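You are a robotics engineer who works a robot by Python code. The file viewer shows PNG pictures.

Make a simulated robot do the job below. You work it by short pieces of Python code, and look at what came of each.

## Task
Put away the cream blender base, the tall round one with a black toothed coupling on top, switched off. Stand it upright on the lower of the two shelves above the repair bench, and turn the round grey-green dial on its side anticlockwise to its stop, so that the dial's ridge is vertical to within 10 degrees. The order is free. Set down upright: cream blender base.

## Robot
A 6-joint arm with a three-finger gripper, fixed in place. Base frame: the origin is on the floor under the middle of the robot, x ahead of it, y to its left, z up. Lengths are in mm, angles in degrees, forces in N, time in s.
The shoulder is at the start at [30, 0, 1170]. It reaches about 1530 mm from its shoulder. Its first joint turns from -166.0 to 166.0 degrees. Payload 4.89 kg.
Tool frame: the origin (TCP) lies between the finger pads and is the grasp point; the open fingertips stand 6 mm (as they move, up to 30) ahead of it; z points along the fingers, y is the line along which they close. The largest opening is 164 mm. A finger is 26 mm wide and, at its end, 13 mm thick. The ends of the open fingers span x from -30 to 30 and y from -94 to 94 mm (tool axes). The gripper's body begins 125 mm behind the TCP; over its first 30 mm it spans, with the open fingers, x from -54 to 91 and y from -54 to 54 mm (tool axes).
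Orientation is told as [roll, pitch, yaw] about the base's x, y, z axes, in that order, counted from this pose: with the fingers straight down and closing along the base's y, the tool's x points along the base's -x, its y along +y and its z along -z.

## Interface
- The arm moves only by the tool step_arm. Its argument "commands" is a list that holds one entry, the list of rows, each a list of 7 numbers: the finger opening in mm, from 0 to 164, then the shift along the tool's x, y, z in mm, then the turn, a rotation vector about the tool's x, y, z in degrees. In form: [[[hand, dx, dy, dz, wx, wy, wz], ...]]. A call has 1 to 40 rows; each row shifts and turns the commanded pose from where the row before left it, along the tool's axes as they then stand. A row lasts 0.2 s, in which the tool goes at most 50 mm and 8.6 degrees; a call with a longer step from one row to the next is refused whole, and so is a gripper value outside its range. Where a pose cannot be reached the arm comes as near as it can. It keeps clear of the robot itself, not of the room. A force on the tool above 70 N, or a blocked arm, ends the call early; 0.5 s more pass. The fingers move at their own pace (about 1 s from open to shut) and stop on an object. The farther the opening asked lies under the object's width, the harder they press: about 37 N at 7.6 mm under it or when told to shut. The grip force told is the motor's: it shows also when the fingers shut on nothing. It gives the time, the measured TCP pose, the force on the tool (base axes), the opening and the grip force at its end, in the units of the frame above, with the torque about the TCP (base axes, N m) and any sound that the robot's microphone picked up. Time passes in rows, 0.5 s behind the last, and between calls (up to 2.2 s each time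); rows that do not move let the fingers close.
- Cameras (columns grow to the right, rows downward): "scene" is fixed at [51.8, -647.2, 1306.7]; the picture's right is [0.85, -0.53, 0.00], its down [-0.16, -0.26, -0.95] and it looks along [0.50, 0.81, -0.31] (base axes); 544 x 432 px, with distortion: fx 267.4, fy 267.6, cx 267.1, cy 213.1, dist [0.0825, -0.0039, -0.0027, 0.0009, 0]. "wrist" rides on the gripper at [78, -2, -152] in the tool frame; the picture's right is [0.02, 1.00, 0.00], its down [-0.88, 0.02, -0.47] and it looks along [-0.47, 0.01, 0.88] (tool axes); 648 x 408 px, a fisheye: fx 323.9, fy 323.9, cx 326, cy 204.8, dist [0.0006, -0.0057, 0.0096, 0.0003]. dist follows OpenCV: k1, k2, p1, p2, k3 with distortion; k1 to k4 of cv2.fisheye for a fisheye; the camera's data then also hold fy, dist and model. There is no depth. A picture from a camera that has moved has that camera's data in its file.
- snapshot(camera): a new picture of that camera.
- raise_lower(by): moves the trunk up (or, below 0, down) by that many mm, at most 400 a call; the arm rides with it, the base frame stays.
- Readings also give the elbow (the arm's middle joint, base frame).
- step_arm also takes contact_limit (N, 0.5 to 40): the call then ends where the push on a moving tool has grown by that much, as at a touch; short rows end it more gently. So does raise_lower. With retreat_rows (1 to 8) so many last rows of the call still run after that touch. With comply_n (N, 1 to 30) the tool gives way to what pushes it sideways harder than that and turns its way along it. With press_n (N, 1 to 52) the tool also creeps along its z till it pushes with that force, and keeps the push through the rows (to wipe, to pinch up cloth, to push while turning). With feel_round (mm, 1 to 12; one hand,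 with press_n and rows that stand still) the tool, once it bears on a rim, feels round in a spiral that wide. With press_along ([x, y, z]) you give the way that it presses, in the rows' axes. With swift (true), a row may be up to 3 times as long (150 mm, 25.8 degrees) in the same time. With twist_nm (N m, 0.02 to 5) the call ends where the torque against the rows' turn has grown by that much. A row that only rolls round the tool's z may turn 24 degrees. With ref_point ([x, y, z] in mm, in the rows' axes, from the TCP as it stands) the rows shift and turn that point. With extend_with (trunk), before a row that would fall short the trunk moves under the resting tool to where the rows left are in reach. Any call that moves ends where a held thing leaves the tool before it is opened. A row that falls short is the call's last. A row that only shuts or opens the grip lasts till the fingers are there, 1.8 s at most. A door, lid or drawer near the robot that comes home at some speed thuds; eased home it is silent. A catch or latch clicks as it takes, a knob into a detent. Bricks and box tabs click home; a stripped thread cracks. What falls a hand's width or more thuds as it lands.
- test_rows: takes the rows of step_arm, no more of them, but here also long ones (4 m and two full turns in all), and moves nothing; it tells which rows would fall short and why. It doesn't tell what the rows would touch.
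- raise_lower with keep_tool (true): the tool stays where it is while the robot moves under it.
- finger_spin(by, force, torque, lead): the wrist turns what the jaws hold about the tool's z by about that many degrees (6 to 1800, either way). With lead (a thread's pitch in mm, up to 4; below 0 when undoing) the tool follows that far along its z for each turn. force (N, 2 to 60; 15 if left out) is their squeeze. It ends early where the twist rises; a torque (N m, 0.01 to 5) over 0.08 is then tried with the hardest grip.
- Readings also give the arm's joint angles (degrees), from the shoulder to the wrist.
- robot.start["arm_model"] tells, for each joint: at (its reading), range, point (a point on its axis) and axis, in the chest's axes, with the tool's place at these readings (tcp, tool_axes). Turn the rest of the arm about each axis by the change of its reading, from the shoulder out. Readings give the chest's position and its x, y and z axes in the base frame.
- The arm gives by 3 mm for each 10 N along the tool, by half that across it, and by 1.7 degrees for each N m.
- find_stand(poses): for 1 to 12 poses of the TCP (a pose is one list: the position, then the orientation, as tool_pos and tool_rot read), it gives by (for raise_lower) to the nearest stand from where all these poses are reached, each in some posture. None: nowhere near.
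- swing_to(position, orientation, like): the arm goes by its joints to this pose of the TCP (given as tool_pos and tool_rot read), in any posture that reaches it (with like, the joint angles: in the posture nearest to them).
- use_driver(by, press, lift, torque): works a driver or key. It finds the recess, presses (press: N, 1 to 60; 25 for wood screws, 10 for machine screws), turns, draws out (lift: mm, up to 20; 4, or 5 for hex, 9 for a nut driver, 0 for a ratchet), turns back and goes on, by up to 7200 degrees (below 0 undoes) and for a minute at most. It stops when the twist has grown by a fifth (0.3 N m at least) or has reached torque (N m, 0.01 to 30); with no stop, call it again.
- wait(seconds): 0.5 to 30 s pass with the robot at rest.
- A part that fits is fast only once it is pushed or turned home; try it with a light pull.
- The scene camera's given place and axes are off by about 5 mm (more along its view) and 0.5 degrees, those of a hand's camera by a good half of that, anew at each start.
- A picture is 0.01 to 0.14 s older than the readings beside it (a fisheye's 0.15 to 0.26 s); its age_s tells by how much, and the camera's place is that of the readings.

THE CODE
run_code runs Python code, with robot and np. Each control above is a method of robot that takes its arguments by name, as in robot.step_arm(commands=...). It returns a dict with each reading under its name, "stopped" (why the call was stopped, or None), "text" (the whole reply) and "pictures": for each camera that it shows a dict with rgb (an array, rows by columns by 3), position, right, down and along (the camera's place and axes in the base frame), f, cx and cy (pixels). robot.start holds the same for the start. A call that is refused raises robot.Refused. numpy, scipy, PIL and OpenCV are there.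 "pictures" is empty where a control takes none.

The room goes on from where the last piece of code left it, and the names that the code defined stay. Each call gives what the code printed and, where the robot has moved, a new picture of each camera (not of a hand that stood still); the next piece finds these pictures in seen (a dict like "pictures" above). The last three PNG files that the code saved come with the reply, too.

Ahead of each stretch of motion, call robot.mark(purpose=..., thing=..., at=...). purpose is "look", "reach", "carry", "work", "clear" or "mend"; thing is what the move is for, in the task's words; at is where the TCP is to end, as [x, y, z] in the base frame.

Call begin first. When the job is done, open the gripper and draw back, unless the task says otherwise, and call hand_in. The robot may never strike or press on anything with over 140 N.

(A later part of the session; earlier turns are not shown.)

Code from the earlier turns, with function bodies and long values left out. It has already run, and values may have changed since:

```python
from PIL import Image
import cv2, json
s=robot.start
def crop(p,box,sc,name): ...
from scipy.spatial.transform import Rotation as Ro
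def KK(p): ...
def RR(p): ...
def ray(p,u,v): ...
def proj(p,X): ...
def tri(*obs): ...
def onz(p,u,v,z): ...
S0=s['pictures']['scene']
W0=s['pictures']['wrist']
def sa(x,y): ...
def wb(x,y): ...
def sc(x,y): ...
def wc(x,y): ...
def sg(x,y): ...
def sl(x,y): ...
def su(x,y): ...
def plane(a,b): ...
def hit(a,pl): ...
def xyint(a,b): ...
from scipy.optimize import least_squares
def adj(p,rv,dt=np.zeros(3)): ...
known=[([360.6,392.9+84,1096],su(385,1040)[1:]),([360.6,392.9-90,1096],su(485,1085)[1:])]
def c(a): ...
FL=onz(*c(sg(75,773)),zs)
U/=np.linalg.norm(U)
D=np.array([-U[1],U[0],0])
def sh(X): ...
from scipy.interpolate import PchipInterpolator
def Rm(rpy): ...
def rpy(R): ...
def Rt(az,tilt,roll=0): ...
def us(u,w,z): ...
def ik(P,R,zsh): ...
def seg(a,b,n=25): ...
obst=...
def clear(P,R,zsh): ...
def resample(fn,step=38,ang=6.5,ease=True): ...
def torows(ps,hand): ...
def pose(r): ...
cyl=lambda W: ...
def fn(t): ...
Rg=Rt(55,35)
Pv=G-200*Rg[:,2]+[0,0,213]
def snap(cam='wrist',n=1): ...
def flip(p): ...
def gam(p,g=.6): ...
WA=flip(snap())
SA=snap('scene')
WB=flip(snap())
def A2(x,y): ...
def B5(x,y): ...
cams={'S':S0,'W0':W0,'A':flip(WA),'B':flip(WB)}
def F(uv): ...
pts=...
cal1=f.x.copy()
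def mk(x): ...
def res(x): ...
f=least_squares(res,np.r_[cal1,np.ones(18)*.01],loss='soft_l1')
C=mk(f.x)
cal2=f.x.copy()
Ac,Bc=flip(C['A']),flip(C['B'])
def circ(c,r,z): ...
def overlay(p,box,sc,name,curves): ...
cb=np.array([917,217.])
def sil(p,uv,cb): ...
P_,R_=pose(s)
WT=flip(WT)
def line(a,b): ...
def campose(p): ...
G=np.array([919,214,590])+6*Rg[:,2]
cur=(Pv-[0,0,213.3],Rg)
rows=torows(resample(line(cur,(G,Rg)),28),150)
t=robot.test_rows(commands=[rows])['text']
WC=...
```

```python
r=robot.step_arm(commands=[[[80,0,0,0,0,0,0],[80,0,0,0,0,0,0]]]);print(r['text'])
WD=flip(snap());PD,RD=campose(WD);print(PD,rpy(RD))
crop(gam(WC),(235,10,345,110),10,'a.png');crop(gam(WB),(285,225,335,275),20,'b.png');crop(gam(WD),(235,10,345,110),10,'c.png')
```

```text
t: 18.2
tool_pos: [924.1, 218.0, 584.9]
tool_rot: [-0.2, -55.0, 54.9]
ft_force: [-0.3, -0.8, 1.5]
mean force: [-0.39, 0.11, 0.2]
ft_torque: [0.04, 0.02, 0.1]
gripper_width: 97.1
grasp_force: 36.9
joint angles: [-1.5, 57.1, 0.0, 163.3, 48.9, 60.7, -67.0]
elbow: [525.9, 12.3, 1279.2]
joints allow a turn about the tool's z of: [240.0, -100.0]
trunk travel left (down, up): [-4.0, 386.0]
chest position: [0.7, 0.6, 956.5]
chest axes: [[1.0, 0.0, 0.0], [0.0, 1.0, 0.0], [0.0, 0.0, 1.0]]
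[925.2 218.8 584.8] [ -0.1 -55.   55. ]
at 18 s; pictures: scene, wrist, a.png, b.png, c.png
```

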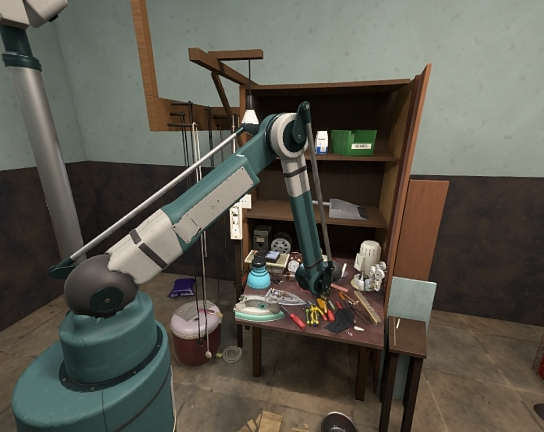

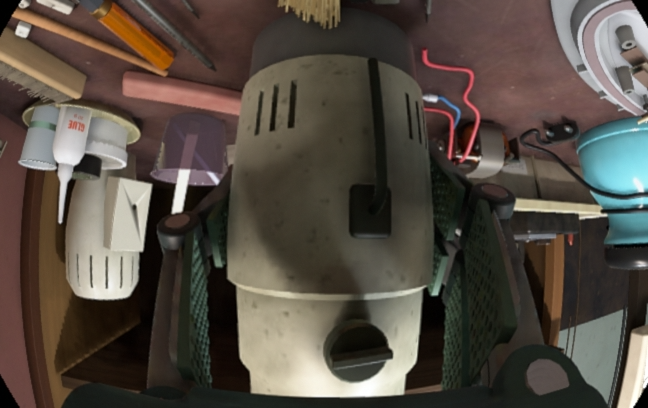

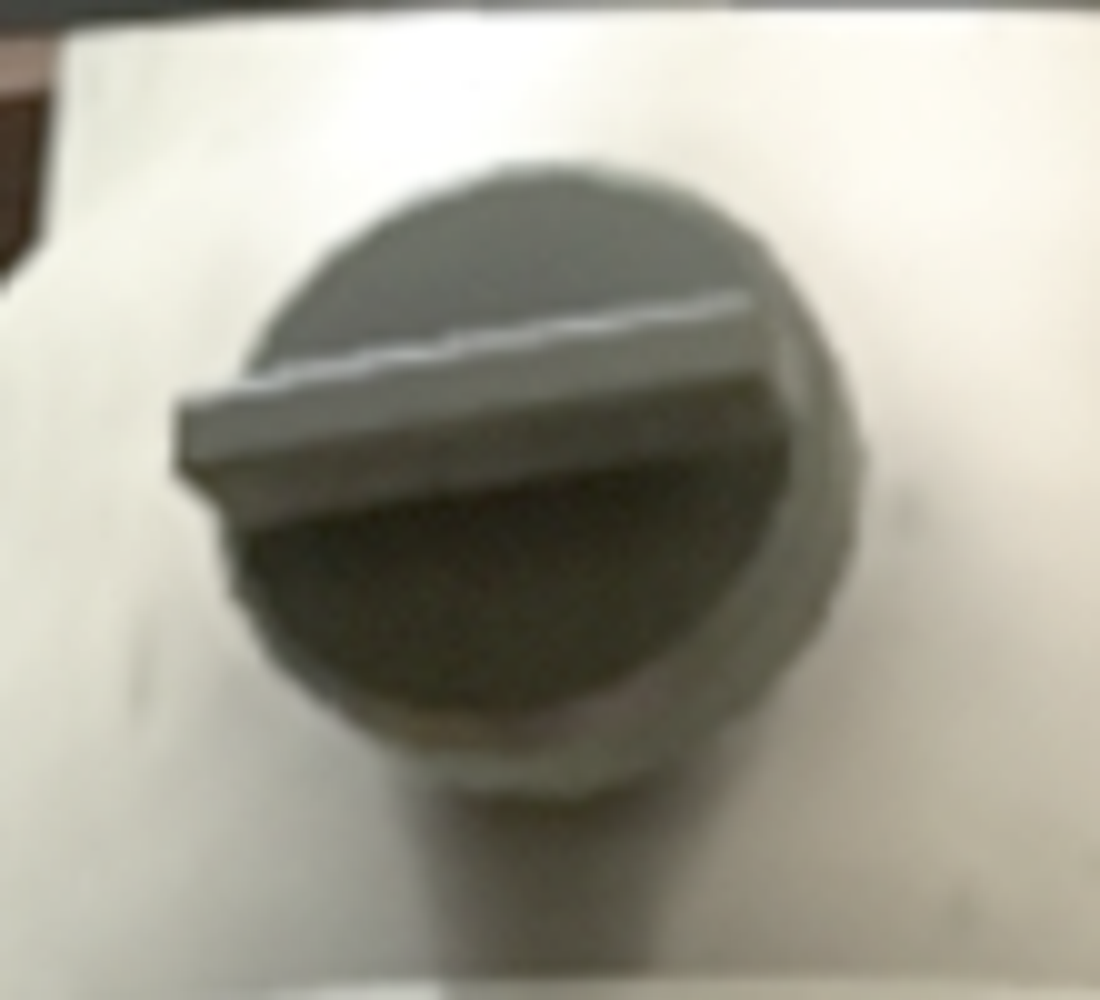

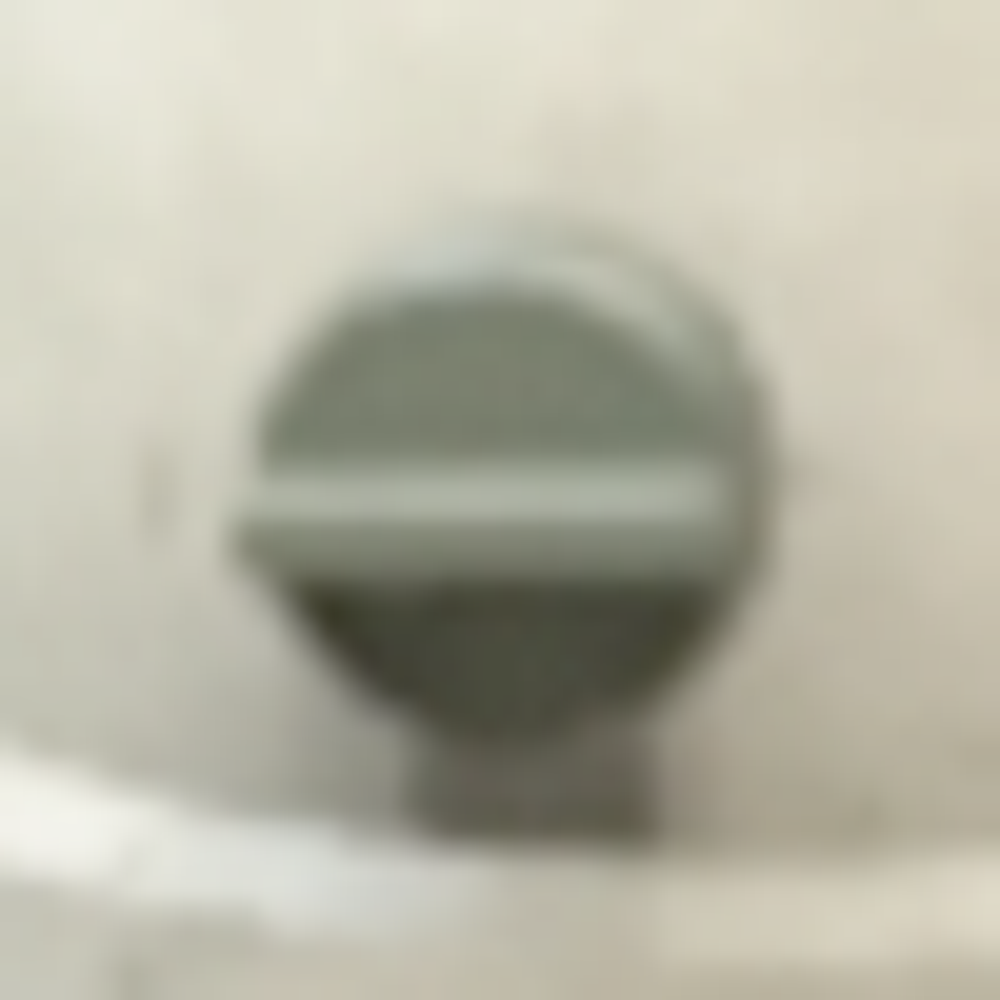

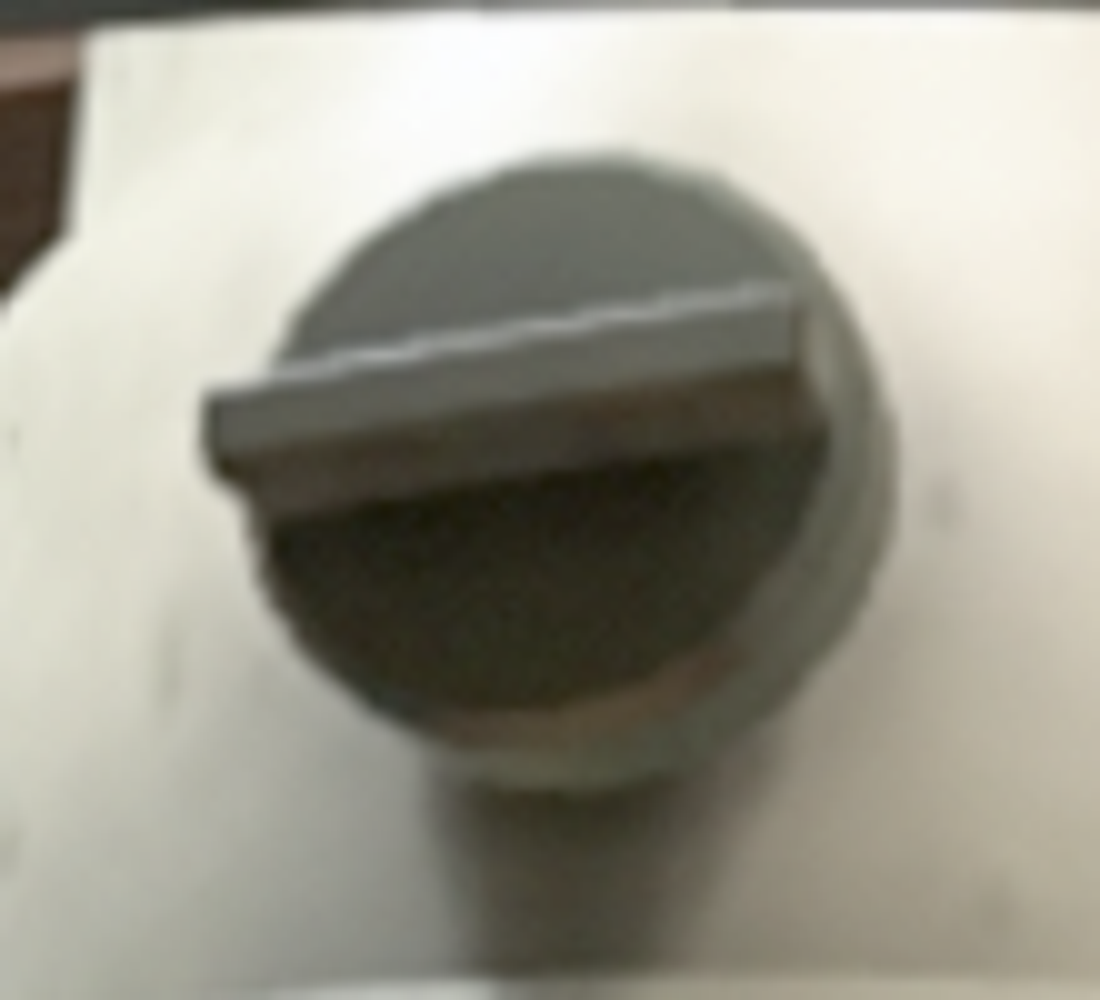

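```python
def C10(x,y): return (235+(x+.5)/10-.5,10+(y+.5)/10-.5)
def B20(x,y): return (285+(x+.5)/20-.5,225+(y+.5)/20-.5)
def cal(p): return flip(adj(flip(p),cal2[6:9],cal2[9:12]))
for nm,(B_,C_) in {'raw':(WB,WC),'cal':(cal(WB),cal(WC))}.items():
    print(nm)
    print(' ridge L',tri((B_,)+B20(235,550),(C_,)+C10(178,432)),'R',tri((B_,)+B20(695,553),(C_,)+C10(765,333)))
    print(' face top',tri((B_,)+B20(490,288),(C_,)+C10(530,178)),'bot',tri((B_,)+B20(490,745),(C_,)+C10(505,705)))
    print(' box TL',tri((B_,)+B5(392,716),(C_,)+A2(510,342)),'BR',tri((B_,)+B5(467,806),(C_,)+A2(588,444)))
    print(' slot',tri((B_,)+B5(584,903),(C_,)+A2(707,558)),tri((B_,)+B5(580,985),(C_,)+A2(700,652)))
    for cb in ([919,214.],[916,210.]):
        cb=np.array(cb)
        print(' sil',cb,[(sil(C_,A2(*l),cb),sil(C_,A2(*rr),cb)) for l,rr in [((456,105),(809,105)),((427,260),(833,260)),((428,400),(832,400)),((449,630),(806,630)),((464,715),(786,715))]])
```

```text
raw
 ridge L (array([868.2, 179.1, 646. ]), [0.8, 0.8]) R (array([882. , 163.8, 647.5]), [0.7, 0.7])
 face top (array([879.4, 176. , 657.1]), [0.9, 0.9]) bot (array([878.8, 174.7, 636.6]), [0.8, 0.8])
 box TL (array([872. , 182.7, 605.4]), [0.8, 0.8]) BR (array([881.8, 172.1, 588.6]), [0.7, 0.7])
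 slot (array([896.8, 156.4, 570.4]), [0.2, 0.2]) (array([895.5, 155.2, 553.1]), [0.4, 0.4])
 sil [919. 214.] [((np.float64(-45.9), np.float64(663.1)), (np.float64(43.8), np.float64(665.3))), ((np.float64(-50.8), np.float64(624.1)), (np.float64(49.2), np.float64(625.9))), ((np.float64(-50.4), np.float64(591.2)), (np.float64(50.0), np.float64(592.8))), ((np.float64(-48.3), np.float64(531.3)), (np.float64(48.3), np.float64(532.9))), ((np.float64(-46.6), np.float64(503.9)), (np.float64(45.8), np.float64(505.3)))]
 sil [916. 210.] [((np.float64(-44.2), np.float64(661.5)), (np.float64(42.8), np.float64(663.5))), ((np.float64(-49.0), np.float64(623.6)), (np.float64(48.0), np.float64(625.4))), ((np.float64(-48.6), np.float64(591.7)), (np.float64(48.7), np.float64(593.3))), ((np.float64(-46.5), np.float64(533.7)), (np.float64(47.1), np.float64(535.3))), ((np.float64(-44.9), np.float64(507.1)), (np.float64(44.7), np.float64(508.5)))]
cal
 ridge L (array([866.9, 176.1, 645.3]), [1.0, 1.0]) R (array([880.6, 160.7, 646.7]), [1.0, 1.0])
 face top (array([878.2, 173. , 656.3]), [1.2, 1.2]) bot (array([877.4, 171.6, 635.8]), [1.1, 1.1])
 box TL (array([870.6, 179.7, 604.7]), [1.1, 1.1]) BR (array([880.2, 168.9, 588. ]), [1.0, 1.0])
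 slot (array([894. , 151.9, 570.6]), [0.0, 0.0]) (array([890.7, 148.2, 555.4]), [0.3, 0.3])
 sil [919. 214.] [((np.float64(-46.0), np.float64(663.6)), (np.float64(45.4), np.float64(665.4))), ((np.float64(-51.1), np.float64(623.8)), (np.float64(50.7), np.float64(625.4))), ((np.float64(-50.8), np.float64(590.2)), (np.float64(51.4), np.float64(591.7))), ((np.float64(-48.8), np.float64(529.2)), (np.float64(49.6), np.float64(530.7))), ((np.float64(-47.1), np.float64(501.3)), (np.float64(47.0), np.float64(502.5)))]
 sil [916. 210.] [((np.float64(-44.3), np.float64(661.9)), (np.float64(44.3), np.float64(663.6))), ((np.float64(-49.3), np.float64(623.3)), (np.float64(49.5), np.float64(624.8))), ((np.float64(-48.9), np.float64(590.7)), (np.float64(50.2), np.float64(592.2))), ((np.float64(-47.0), np.float64(531.5)), (np.float64(48.4), np.float64(533.1))), ((np.float64(-45.4), np.float64(504.4)), (np.float64(45.9), np.float64(505.8)))]
at 18 s; pictures: none, as the robot has not moved
```

```python
o,d=ray(C['S'],*su(840,650)[1:])
bl=[o+d*((D@FL+w)-D@o)/(D@d) for w in (-270,-320,-370,-420,-470)];print([sh(b) for b in bl])
obst['bulb']=(np.concatenate([seg(b,b+[0,0,240]) for b in bl]),35)
obst['cross']=(np.concatenate([seg(b+[0,0,255]+55*U,b+[0,0,255]-120*U) for b in bl]),25)
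obst['loshelf']=(seg(us(0,-15,808),us(780,-15,808),80),10)
print('shadow',sh(hit((Ac,)+A2(600,262),(D,D@FL+332))))
for u_ in (230,250):
  for az in (55,65,72,80):
    B=us(u_,85,905);R=Rt(az,35)
    print(u_,az,'place',*clear(B+[0,0,25],R,956.5))
    Rd=Rt(az-10.7,0,90);Pd=B+[0,0,61]-78*Rd[:,2]
    print('       dial',*clear(Pd,Rd,956.5))
```

```text
[array([ 117.3, -270. , 1314.8]), array([ 131.4, -320. , 1314.2]), array([ 145.4, -370. , 1313.7]), array([ 159.4, -420. , 1313.1]), array([ 173.4, -470. , 1312.5])]
shadow [ 291.6  332.  1026.4]
230 55 place [-26.   36.7 127.2  34.7  44.2 -44. ] [(-62, 'fore', 'bulb'), (54, 'body', 'upshelf'), (61, 'upper', 'beam')]
       dial [-26.   37.  148.   90.   18.3  -0. ] [(16, 'fore', 'bulb'), (40, 'f1', 'loshelf'), (60, 'upper', 'beam')]
230 65 place [-23.8  38.6 125.7  43.3  52.  -56.8] [(-67, 'fore', 'bulb'), (50, 'body', 'upshelf'), (69, 'upper', 'beam')]
       dial [-21.6  38.6 146.1  90.   32.7  -0. ] [(8, 'fore', 'bulb'), (39, 'f1', 'loshelf'), (64, 'f2', 'upshelf')]
230 72 place [-22.5  40.3 124.3  47.4  57.9 -63.9] [(-65, 'fore', 'bulb'), (45, 'body', 'upshelf'), (76, 'upper', 'beam')]
       dial [-18.9  40.2 144.1  90.   42.4  -0. ] [(7, 'fore', 'bulb'), (39, 'f1', 'loshelf'), (63, 'f2', 'upshelf')]
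230 80 place [-21.3  42.6 122.3  50.7  64.8 -70.8] [(-57, 'fore', 'bulb'), (37, 'body', 'upshelf'), (87, 'upper', 'beam')]
       dial [-16.5  42.5 141.4  90.   52.8  -0. ] [(12, 'fore', 'bulb'), (37, 'f1', 'loshelf'), (63, 'f2', 'upshelf')]
250 55 place [-24.8  37.3 126.8  35.7  44.9 -45.4] [(-67, 'fore', 'bulb'), (54, 'body', 'upshelf'), (65, 'upper', 'beam')]
       dial [-24.6  37.4 147.5  90.   19.7  -0. ] [(13, 'fore', 'bulb'), (40, 'f1', 'loshelf'), (64, 'f2', 'upshelf')]
250 65 place [-22.6  39.2 125.2  43.9  52.8 -57.8] [(-64, 'fore', 'bulb'), (50, 'body', 'upshelf'), (75, 'upper', 'beam')]
       dial [-20.2  39.  145.5  90.   34.1  -0. ] [(9, 'fore', 'bulb'), (39, 'f1', 'loshelf'), (64, 'f2', 'upshelf')]
250 72 place [-21.4  41.  123.7  47.8  58.7 -64.8] [(-56, 'fore', 'bulb'), (45, 'body', 'upshelf'), (83, 'upper', 'beam')]
       dial [-17.7  40.7 143.5  90.   43.6  -0. ] [(12, 'fore', 'bulb'), (39, 'f1', 'loshelf'), (63, 'f2', 'upshelf')]
250 80 place [-20.2  43.3 121.7  51.   65.7 -71.5] [(-47, 'fore', 'bulb'), (37, 'body', 'upshelf'), (90, 'f2', 'loshelf')]
       dial [-15.3  43.1 140.7  90.   54.   -0. ] [(18, 'fore', 'bulb'), (37, 'f1', 'loshelf'), (63, 'f2', 'upshelf')]
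at 18 s; pictures: none, as the robot has not moved
```

```python
SC=snap('scene',4)
crop(gam(SC,.7),(180,40,280,135),12,'a.png');crop(gam(SA,.7),(200,40,300,135),12,'b.png');crop(gam(WA),(0,0,200,140),6,'c.png')
```

```text
at 18 s; pictures: a.png, b.png, c.png
```

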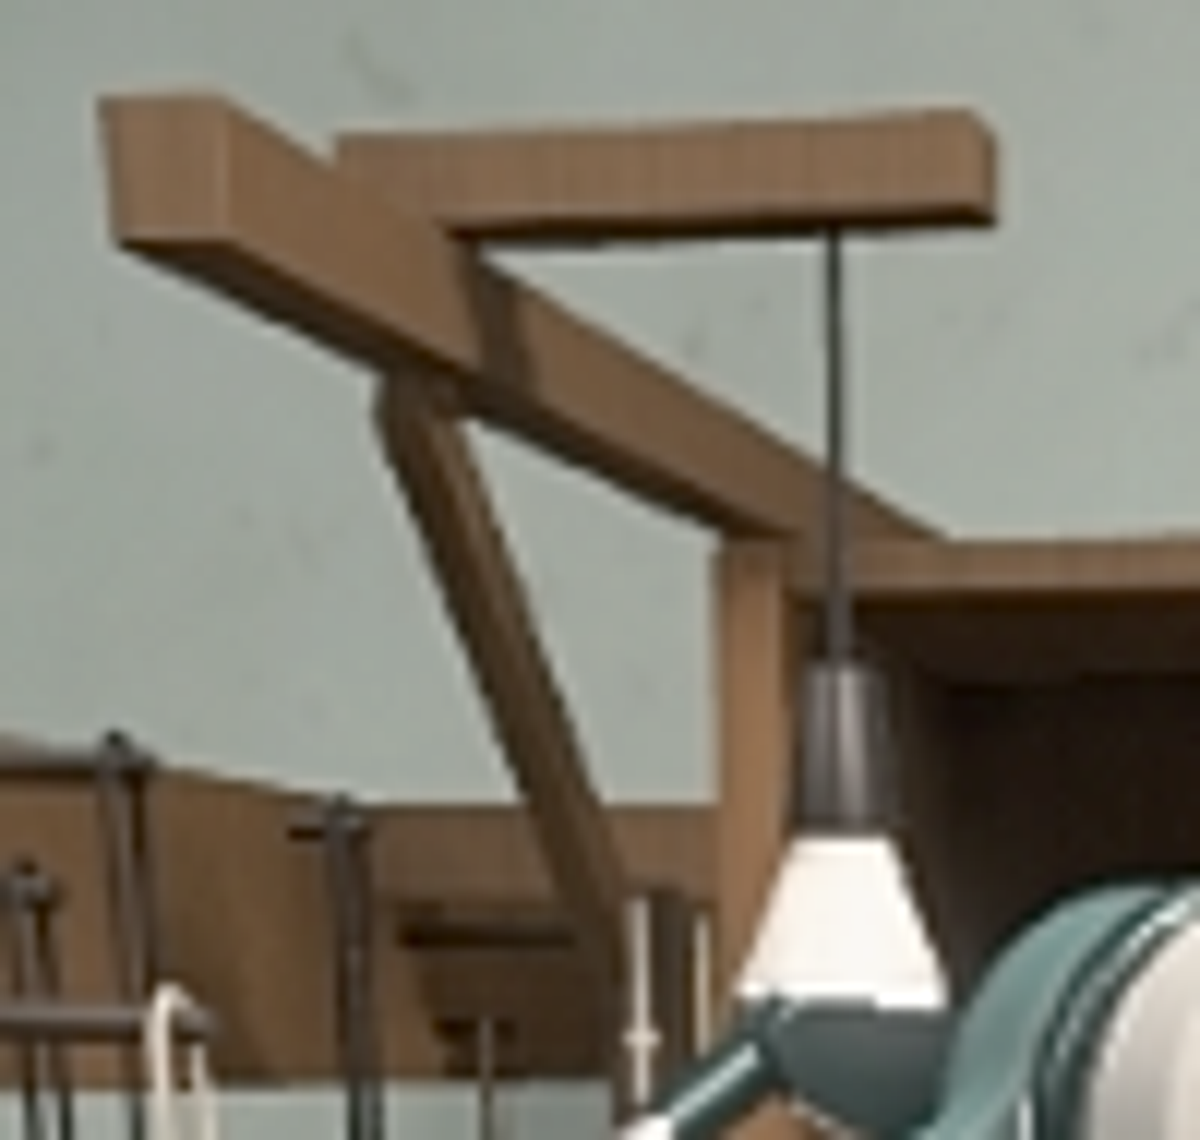

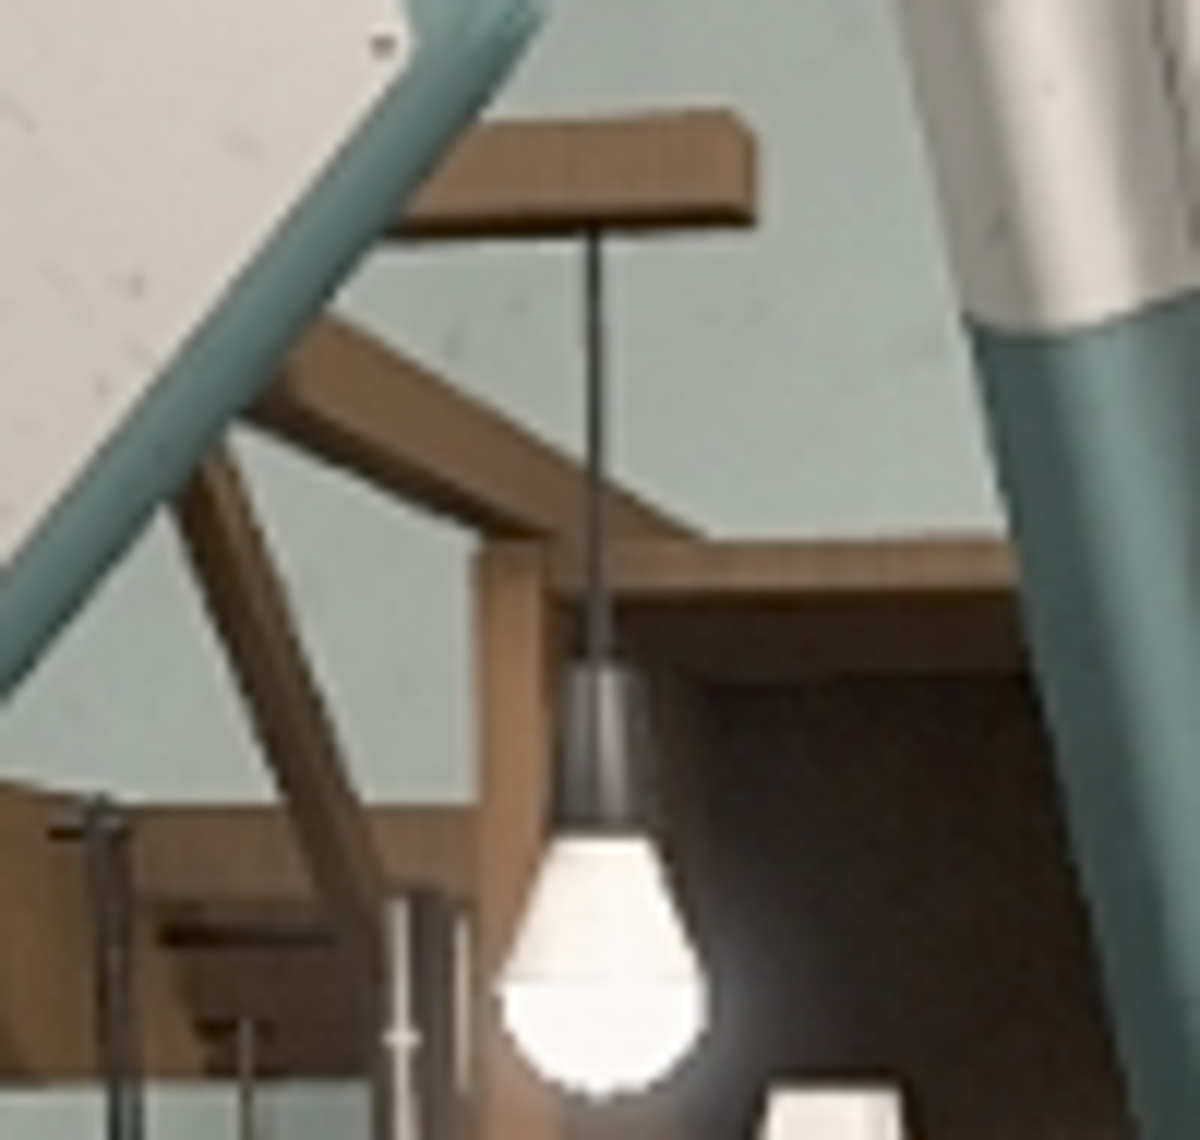

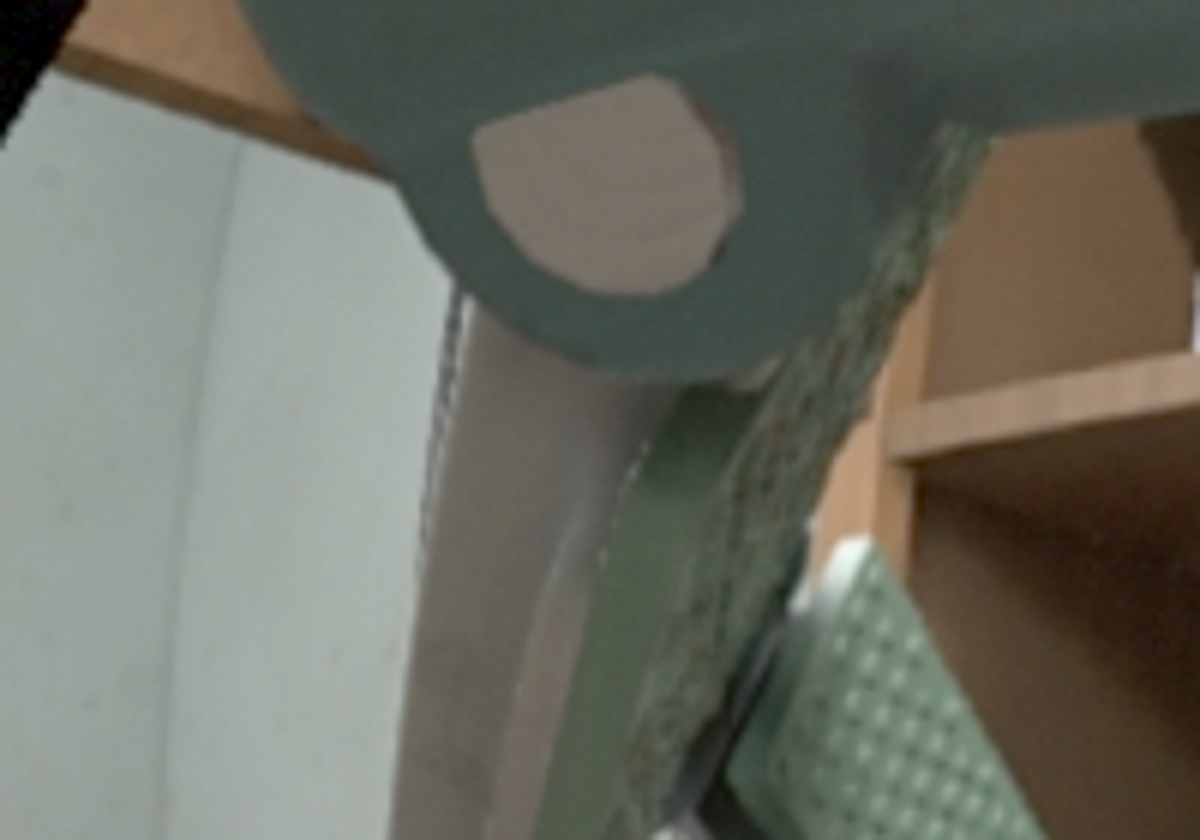

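```python
def S12(x,y): return (C['S'],180+(x+.5)/12-.5,40+(y+.5)/12-.5)
print('post',tri((C['S'],)+sg(82,489)[1:],(Ac,888/6-.5,460/6-.5)),sh(tri((C['S'],)+sg(82,489)[1:],(Ac,888/6-.5,460/6-.5))[0]))
for w0 in (10,25):
    X=hit(S12(785,535),(D,D@FL+w0));print('root',sh(X))
    Eb=onz(*S12(232,240),X[2]);print(' end bottom',sh(Eb))
    dirb=(X-Eb)/np.linalg.norm(X-Eb);n=np.cross(dirb,[0,0,1]);pl=(n,n@X)
    for pl in (pl,(U,U@X)):
        T=[hit(S12(*q),pl) for q in [(215,95),(440,228),(478,252),(940,538)]];print(' top',[sh(t) for t in T])
        zt=T[1][2];b=onz(*S12(833,224),zt);print(' cord',sh(b),b,'cross end',sh(onz(*S12(980,205),zt)),sh(onz(*S12(997,224),zt)))
        print(' bulb dia',np.linalg.norm(b[:2]-C['S']['position'][:2])*np.arccos(ray(C['S'],200+500/12,40+1000/12)[1]@ray(C['S'],200+708/12,40+1000/12)[1]))
# brace edge from two views
pw=plane((Ac,75/6,40/6),(Ac,310/6,118/6))
print('brace',[sh(hit(S12(*q),pw)) for q in [(430,420),(520,650),(600,860)]])
```

```text
post (array([ 768.9,  697.6, 1136.3]), [0.5, 0.5]) [  11.2   20.7 1136.3]
root [  18.6   10.  1496.3]
 end bottom [  22.8 -517.6 1496.3]
 top [array([  22.8, -520.7, 1527.8]), array([  21.6, -365.4, 1530. ]), array([  21.3, -333.8, 1530. ]), array([  16.4,  288.9, 1530.8])]
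 cord [ 142.7 -351.8 1530. ] [ 600.5  340.2 1530. ] cross end [ 192.1 -366.4 1530. ] [ 191.8 -342.6 1530. ]
 bulb dia 68.51715328332476
 top [array([  18.6, -511.6, 1530. ]), array([  18.6, -357.9, 1531.6]), array([  18.6, -326.7, 1531.4]), array([  18.6,  280. , 1529.7])]
 cord [ 140.6 -344.2 1531.6] [ 604.4  347.1 1531.6] cross end [ 190.4 -358.9 1531.6] [ 190.  -335.  1531.6]
 bulb dia 68.99466029899877
root [  14.2   25.  1498.4]
 end bottom [  18.4 -508.  1498.4]
 top [array([  18.4, -511.1, 1530.1]), array([  17.2, -354.3, 1532.3]), array([  16.9, -322.3, 1532.3]), array([  12. ,  306.8, 1533.2])]
 cord [ 139.6 -340.6 1532.3] [ 606.2  350.4 1532.3] cross end [ 189.5 -355.3 1532.3] [ 189.2 -331.3 1532.3]
 bulb dia 69.22546290031876
 top [array([  14.2, -502. , 1532.4]), array([  14.2, -346.7, 1533.9]), array([  14.2, -315.2, 1533.8]), array([  14.2,  297.8, 1532. ])]
 cord [ 137.5 -332.9 1533.9] [ 610.1  357.4 1533.9] cross end [ 187.7 -347.7 1533.9] [ 187.4 -323.5 1533.9]
 bulb dia 69.70790623916396
brace [array([-2774.5,  6590.7,  2630.4]), array([-986.7, 2357.9, 1703.3]), array([-449.9, 1081.5, 1424.8])]
at 18 s; pictures: none, as the robot has not moved
```

```python
b=np.array([606,350,1314.]);obst['bulb']=(seg(b,b+[0,0,20],3),35);obst['socket']=(seg(b,b+[0,0,220]),15)
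obst['cross']=(seg(us(0,-342,1546),us(190,-342,1546)),20);obst['beam']=(seg(us(4,-510,1514),us(0,20,1514)),24)
for u_,w_,az in ((280,72,75),(290,72,75),(300,70,76)):
    B=us(u_,w_,905);R=Rt(az,35);print(u_,az,'place',*clear(B+[0,0,25],R,956.5),clear(B,R,956.5)[1])
    Rd=Rt(az-10.7,0,90);Pd=B+[0,0,61]-78*Rd[:,2];print('   dial',*clear(Pd,Rd,956.5))
Pl=us(290,72,905)+7*np.array([np.cos(np.radians(75)),np.sin(np.radians(75)),0])
robot.mark(purpose='carry',thing='cream blender base',at=Pl.tolist())
ps=[(G+[0,0,z],Rg) for z in (0,4,12,26,42,52)]
r=robot.step_arm(commands=[torows(ps,80)]);print(r['text']);cur=ps[-1]
WE=flip(snap());crop(gam(WE,.8),(0,0,648,408),2,'a.png')
```

```text
280 75 place [-18.9  41.9 122.9  49.8  62.8 -68.9] [(50, 'body', 'upshelf'), (66, 'fore', 'bulb'), (86, 'fore', 'socket')] [(64, 'f2', 'loshelf'), (70, 'body', 'upshelf'), (71, 'fore', 'bulb')]
   dial [-14.5  41.8 142.3  90.   49.8  -0. ] [(42, 'f1', 'loshelf'), (64, 'f2', 'upshelf'), (146, 'upper', 'beam')]
290 75 place [-18.4  42.2 122.6  50.   63.2 -69.3] [(50, 'body', 'upshelf'), (71, 'fore', 'bulb'), (88, 'f2', 'loshelf')] [(64, 'f2', 'loshelf'), (70, 'body', 'upshelf'), (76, 'fore', 'bulb')]
   dial [-13.9  42.1 141.9  90.   50.4  -0. ] [(42, 'f1', 'loshelf'), (64, 'f2', 'upshelf'), (151, 'upper', 'beam')]
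300 76 place [-17.7  42.8 122.2  50.5  64.5 -70.5] [(51, 'body', 'upshelf'), (78, 'fore', 'bulb'), (87, 'f2', 'loshelf')] [(63, 'f2', 'loshelf'), (70, 'body', 'upshelf'), (83, 'fore', 'bulb')]
   dial [-12.9  42.6 141.3  90.   52.4  -0. ] [(43, 'f1', 'loshelf'), (64, 'f2', 'upshelf'), (157, 'fore', 'bulb')]
t: 19.7
tool_pos: [924.4, 216.7, 637.8]
tool_rot: [-0.2, -55.3, 55.1]
ft_force: [0.6, 0.5, -8.5]
ft_torque: [0.09, -0.05, 0.0]
gripper_width: 97.1
grasp_force: 37.0
joint angles: [-1.4, 51.9, 0.0, 160.0, 49.1, 60.7, -67.2]
elbow: [499.4, 11.6, 1322.8]
joints allow a turn about the tool's z of: [240.0, -100.0]
trunk travel left (down, up): [-4.0, 386.0]
chest position: [1.0, 0.6, 956.4]
chest axes: [[1.0, 0.0, -0.0003], [0.0, 1.0, 0.0], [0.0003, 0.0, 1.0]]
at 20 s; pictures: scene, wrist, a.png
```

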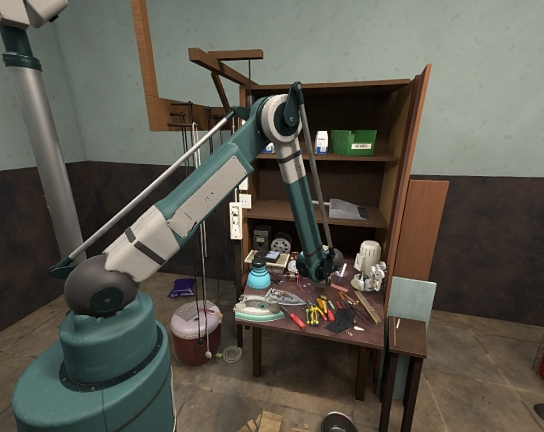

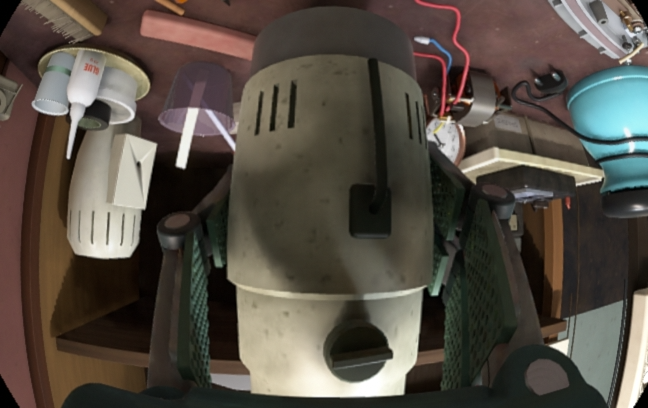

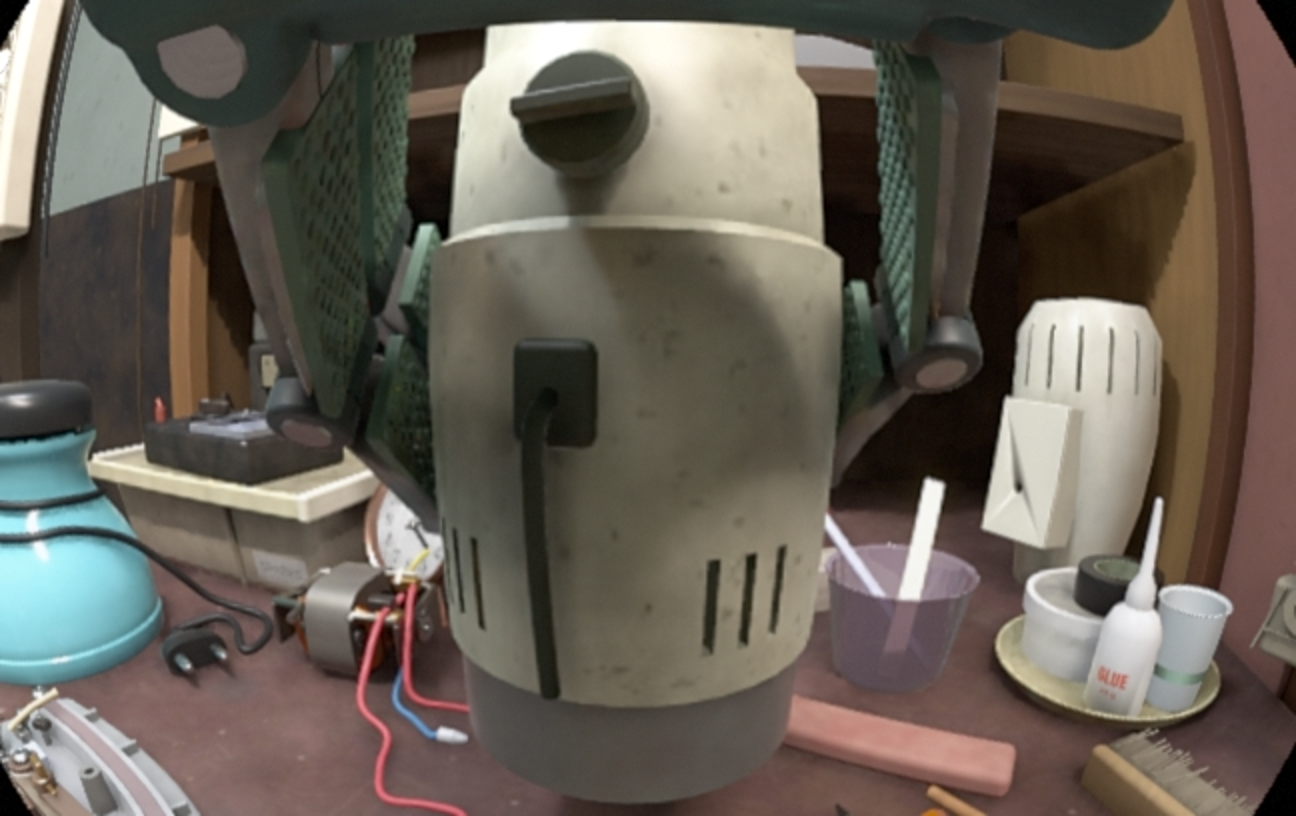

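```python
PE,RE=campose(WE);h=np.array([np.cos(np.radians(55)),np.sin(np.radians(55)),0])
print('foot below TCP',hit((cal(WE),)+A2(632,802),(h,h@PE-7-46))-PE)
def spl(keys,ts=None):
    keys=np.array(keys,float)
    if ts is None:
        ts=np.r_[0,np.cumsum(np.maximum(np.linalg.norm(np.diff(keys[:,:3],axis=0),axis=1),3*np.linalg.norm(np.diff(keys[:,3:],axis=0),axis=1)))];ts/=ts[-1]
    q=PchipInterpolator(ts,keys)
    return lambda t:(q(t)[:3],Rt(*q(t)[3:]))
keys=[list(cur[0])+[55,35,0],list(us(452,-208,730))+[57,35,0],list(us(425,-180,870))+[66,35,0],list(us(385,-100,928))+[73,35,0]]
ps=resample(spl(keys),30,5)
for P,R in ps[::3]+ps[-1:]: print(sh(P),*clear(P,R,956.5))
rows=torows(ps,80);t=robot.test_rows(commands=[rows])['text'];print(t)
if t.startswith('every'):
    r=robot.step_arm(commands=[rows]);print(r['text']);cur=ps[-1];print(cur[0])
    WF=flip(snap());crop(gam(WF,.7),(0,0,648,408),2,'a.png')
```

```text
foot below TCP [-29.9 -43.8 -84.3]
[ 457.1 -212.8  638.6] [ -1.4  51.8 160.   49.   60.9 -67.1] [(224, 'f1t', 'loshelf'), (236, 'upper', 'bulb'), (256, 'upper', 'socket')]
[ 454.6 -210.5  697.2] [ -1.5  46.4 155.5  49.3  61.6 -67.8] [(186, 'f1t', 'loshelf'), (245, 'upper', 'beam'), (251, 'upper', 'bulb')]
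[ 446.  -201.9  782.2] [ -1.8  39.3 147.7  50.3  64.  -70. ] [(142, 'f1t', 'loshelf'), (220, 'upper', 'beam'), (259, 'fore', 'bulb')]
[ 427.5 -182.6  863.6] [ -2.8  34.2 139.   51.7  67.8 -73.4] [(123, 'f1t', 'loshelf'), (208, 'upper', 'beam'), (244, 'fore', 'bulb')]
[ 396.5 -125.5  917. ] [ -6.3  33.6 131.6  52.3  69.7 -75. ] [(106, 'f1t', 'loshelf'), (189, 'upper', 'beam'), (202, 'fore', 'bulb')]
[ 385. -100.  928.] [ -7.8  34.3 129.5  52.4  69.9 -75.2] [(103, 'f1t', 'loshelf'), (174, 'body', 'upshelf'), (181, 'upper', 'beam')]
every row is in reach
t: 22.9
tool_pos: [950.3, 350.4, 924.7]
tool_rot: [0.1, -55.0, 72.8]
ft_force: [0.0, -0.6, -9.4]
ft_torque: [0.11, -0.05, -0.02]
gripper_width: 97.1
grasp_force: 36.6
joint angles: [-7.9, 34.5, 0.0, 129.6, 52.3, 69.6, -75.0]
elbow: [360.7, 47.7, 1446.1]
joints allow a turn about the tool's z of: [240.0, -90.0]
trunk travel left (down, up): [-4.0, 386.0]
chest position: [1.0, 0.7, 956.5]
chest axes: [[1.0, 0.0, -0.0003], [0.0, 1.0, -0.0001], [0.0003, 0.0001, 1.0]]
[949.9 348.9 928. ]
at 23 s; pictures: scene, wrist, a.png
```

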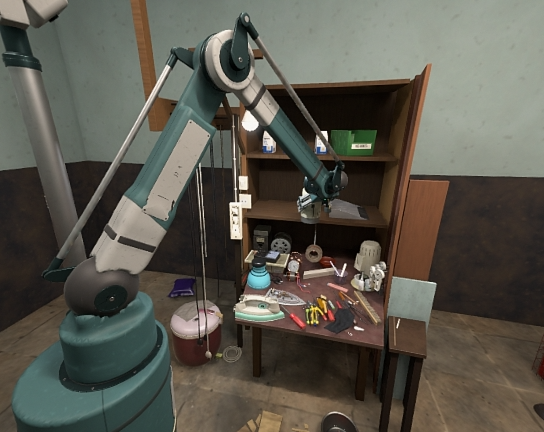

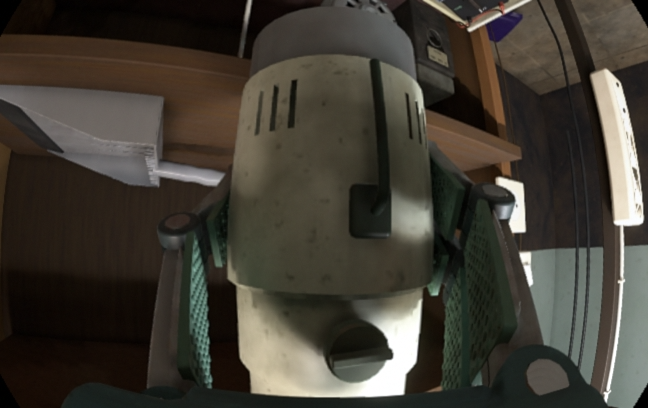

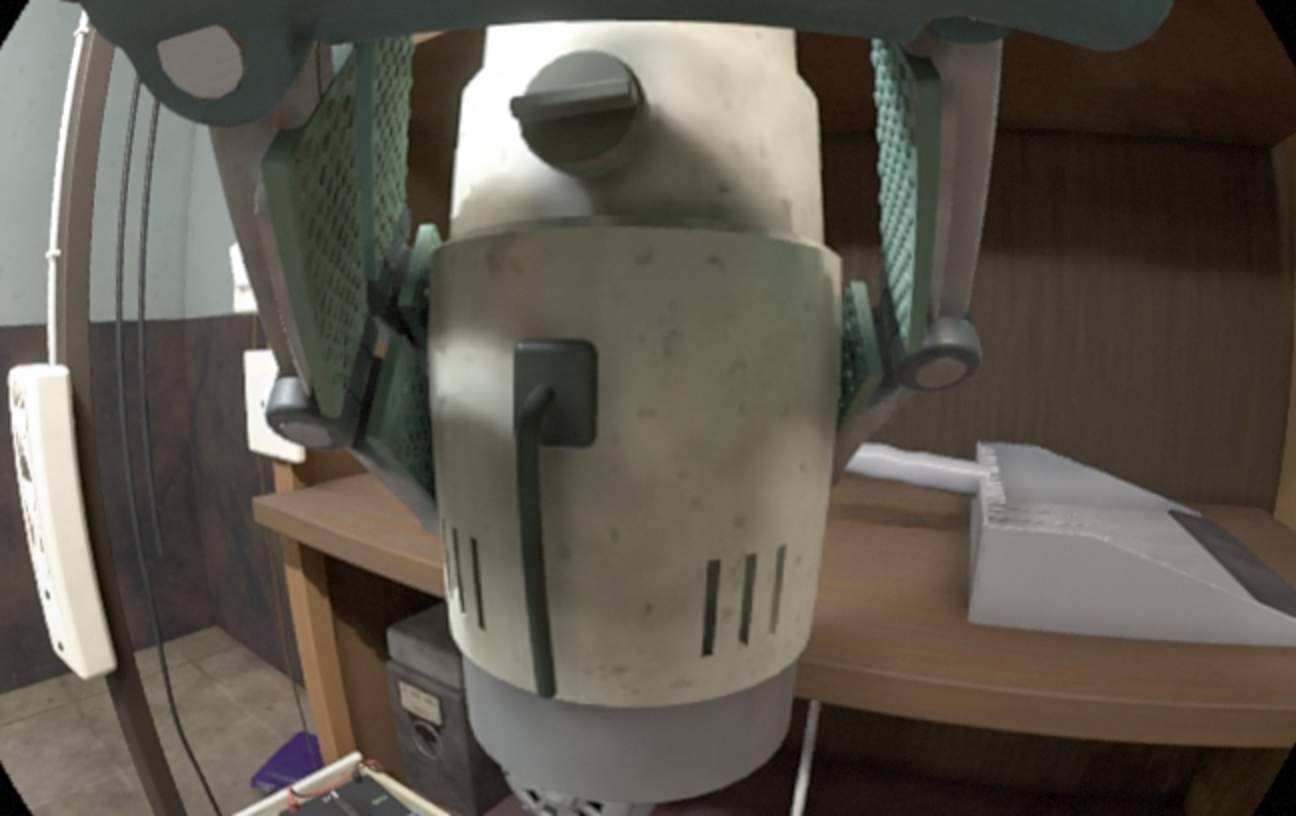

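```python
Fc=cal(WF)
print(campose(WF)[0])
for q in [(254,498),(440,565),(805,662),(1050,692),(1280,705)]: print('edge',sh(onz(Fc,*A2(*q),818)))
print('pan bottom',*[f(tri((Fc,)+A2(969,621),(Ac,)+A2(722,457),(C['S'],)+sg(497,787)[1:])) for f in (lambda t:sh(t[0]),lambda t:t[1])])
X,e=tri((Fc,)+A2(254,498),(cal(WE),)+A2(163,157),(C['S'],)+sg(72,773)[1:]);print('corner',sh(X),e)
X,e=tri((Fc,)+A2(980,477),(Ac,)+A2(734,395),(C['S'],)+sg(499,718)[1:]);print('handle root',sh(X),e)
print('handle tip proj',(proj(Fc,us(358,158,869))+.5)*2)
print(sh(Pl))
```

```text
[952.2 351.4 925.3]
edge [ -5.9 -11.9 818. ]
edge [214.8 -12.4 818. ]
edge [418.7 -16.3 818. ]
edge [519.5 -12.1 818. ]
edge [625. -12. 818.]
pan bottom [484.6  46.6 816.2] [2.3, 1.8, 3.7]
corner [  1.5 -16.6 817.2] [3.1, 1.9, 2.1]
handle root [485.8 165.1 863. ] [2.0, 1.7, 1.3]
handle tip proj [[788.8 453.5]]
[286.5  78.1 905. ]
at 23 s; pictures: none, as the robot has not moved
```

```python
tgt=Pl-[2,2,0]
keys=[list(cur[0])+[73,35,0],list(us(330,0,927))+[74.5,35,0],[tgt[0],tgt[1],917,75,35,0]]
ps=resample(spl(keys),24,5)
rows=torows(ps,80);t=robot.test_rows(commands=[rows])['text'];print(t)
if t.startswith('every'):
    r=robot.step_arm(commands=[rows]);print(r['tool_pos'],r['tool_rot'],r['ft_force'],r['stopped']);cur=ps[-1]
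    if r['stopped'] is None and r['ft_force'][2]<-6 and np.hypot(*r['ft_force'][:2])<3:
        ps=[(cur[0]-[0,0,z],cur[1]) for z in (0,3,6,8,10,12,14,16,18,20)]
        r=robot.step_arm(commands=[torows(ps,80)],contact_limit=6);print(r['text'])
    WG=flip(snap());print(campose(WG)[0],rpy(campose(WG)[1]));crop(gam(WG,.7),(0,0,648,408),2,'a.png')
```

```text
every row is in reach
[1004.5, 541.7, 915.4] [0.2, -55.0, 74.6] [-0.1, -0.3, -9.9] None
t: 27.4
tool_pos: [1005.0, 542.9, 905.5]
tool_rot: [-0.1, -54.8, 74.7]
ft_force: [0.8, 0.7, -7.2]
ft_torque: [0.06, -0.05, -0.02]
gripper_width: 97.1
grasp_force: 36.4
joint angles: [-18.7, 43.8, 0.0, 124.3, 49.7, 62.7, -68.9]
elbow: [416.6, 132.9, 1384.5]
joints allow a turn about the tool's z of: [240.0, -100.0]
trunk travel left (down, up): [-4.0, 386.0]
chest position: [1.0, 0.8, 956.4]
chest axes: [[1.0, 0.0, -0.0004], [0.0, 1.0, -0.0002], [0.0004, 0.0002, 1.0]]
stopped in row 7: the force on the tool changed by as much as was asked; the commanded pose now lies on the row's line, as far along as the tool got
[1006.2  543.4  905. ] [ -0.1 -54.9  74.7]
at 27 s; pictures: scene, wrist, a.png
```

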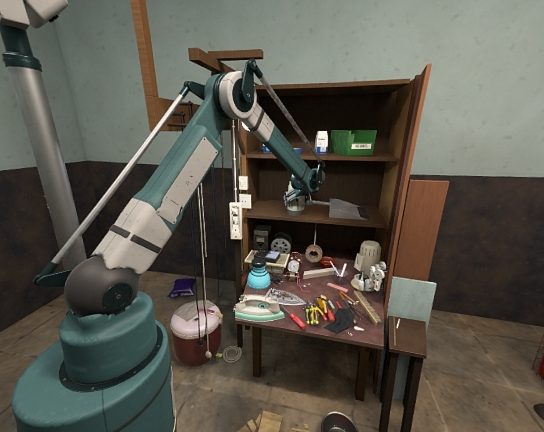

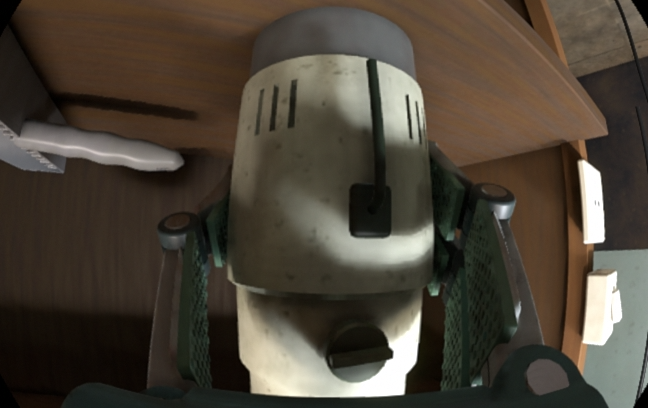

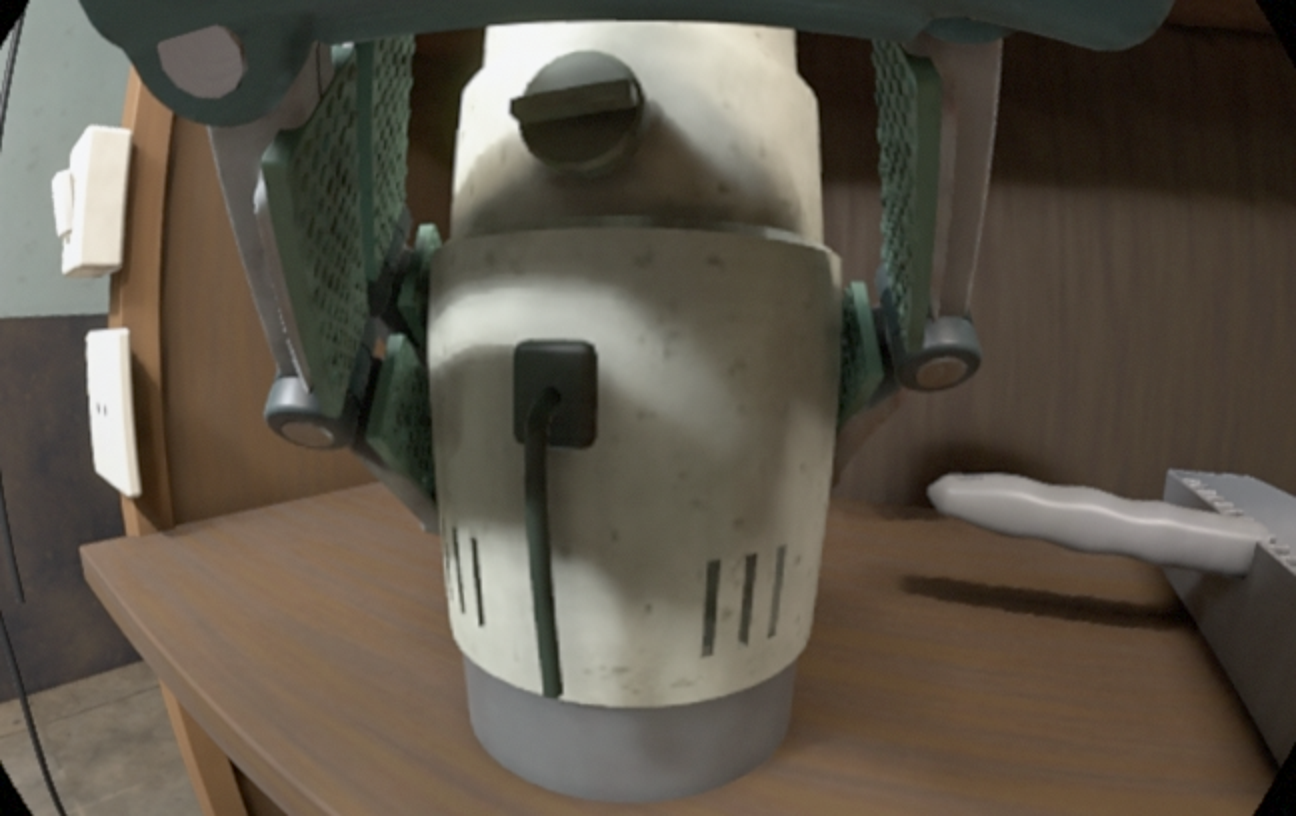

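```python
dn=cur[1].T@np.array([0,0,-1.3])
r=robot.step_arm(commands=[[[80]+dn.tolist()+[0,0,0]]]);print(r['tool_pos'],r['ft_force'],r['ft_torque'])
if r['ft_force'][2]>-6:
    robot.mark(purpose='clear',thing='cream blender base',at=r['tool_pos'])
    r=robot.step_arm(commands=[[[126,0,0,0,0,0,0]]]);print(r['text'])
WH=flip(snap());PH,RH=campose(WH);print(PH,rpy(RH));crop(gam(WH,.7),(0,0,648,408),2,'a.png');crop(gam(WH),(235,10,345,110),10,'b.png')
```

```text
[1006.0, 542.0, 905.2] [-0.7, 1.1, -3.7] [0.01, -0.06, 0.02]
t: 29.9
tool_pos: [1005.8, 541.7, 905.2]
tool_rot: [-0.1, -55.0, 74.8]
ft_force: [0.9, 0.8, 0.4]
mean force: [-0.14, -0.24, -1.73]
ft_torque: [-0.02, -0.01, -0.02]
gripper_width: 125.8
grasp_force: 0.1
joint angles: [-18.7, 43.8, 0.0, 124.4, 49.8, 62.7, -68.9]
elbow: [419.1, 128.7, 1384.4]
joints allow a turn about the tool's z of: [240.0, -100.0]
trunk travel left (down, up): [-4.0, 386.0]
chest position: [0.7, 0.6, 956.5]
chest axes: [[1.0, 0.0, 0.0], [0.0, 1.0, 0.0], [0.0, 0.0, 1.0]]
[1005.7  543.7  905.5] [ -0.2 -55.   74.8]
at 30 s; pictures: scene, wrist, a.png, b.png
```

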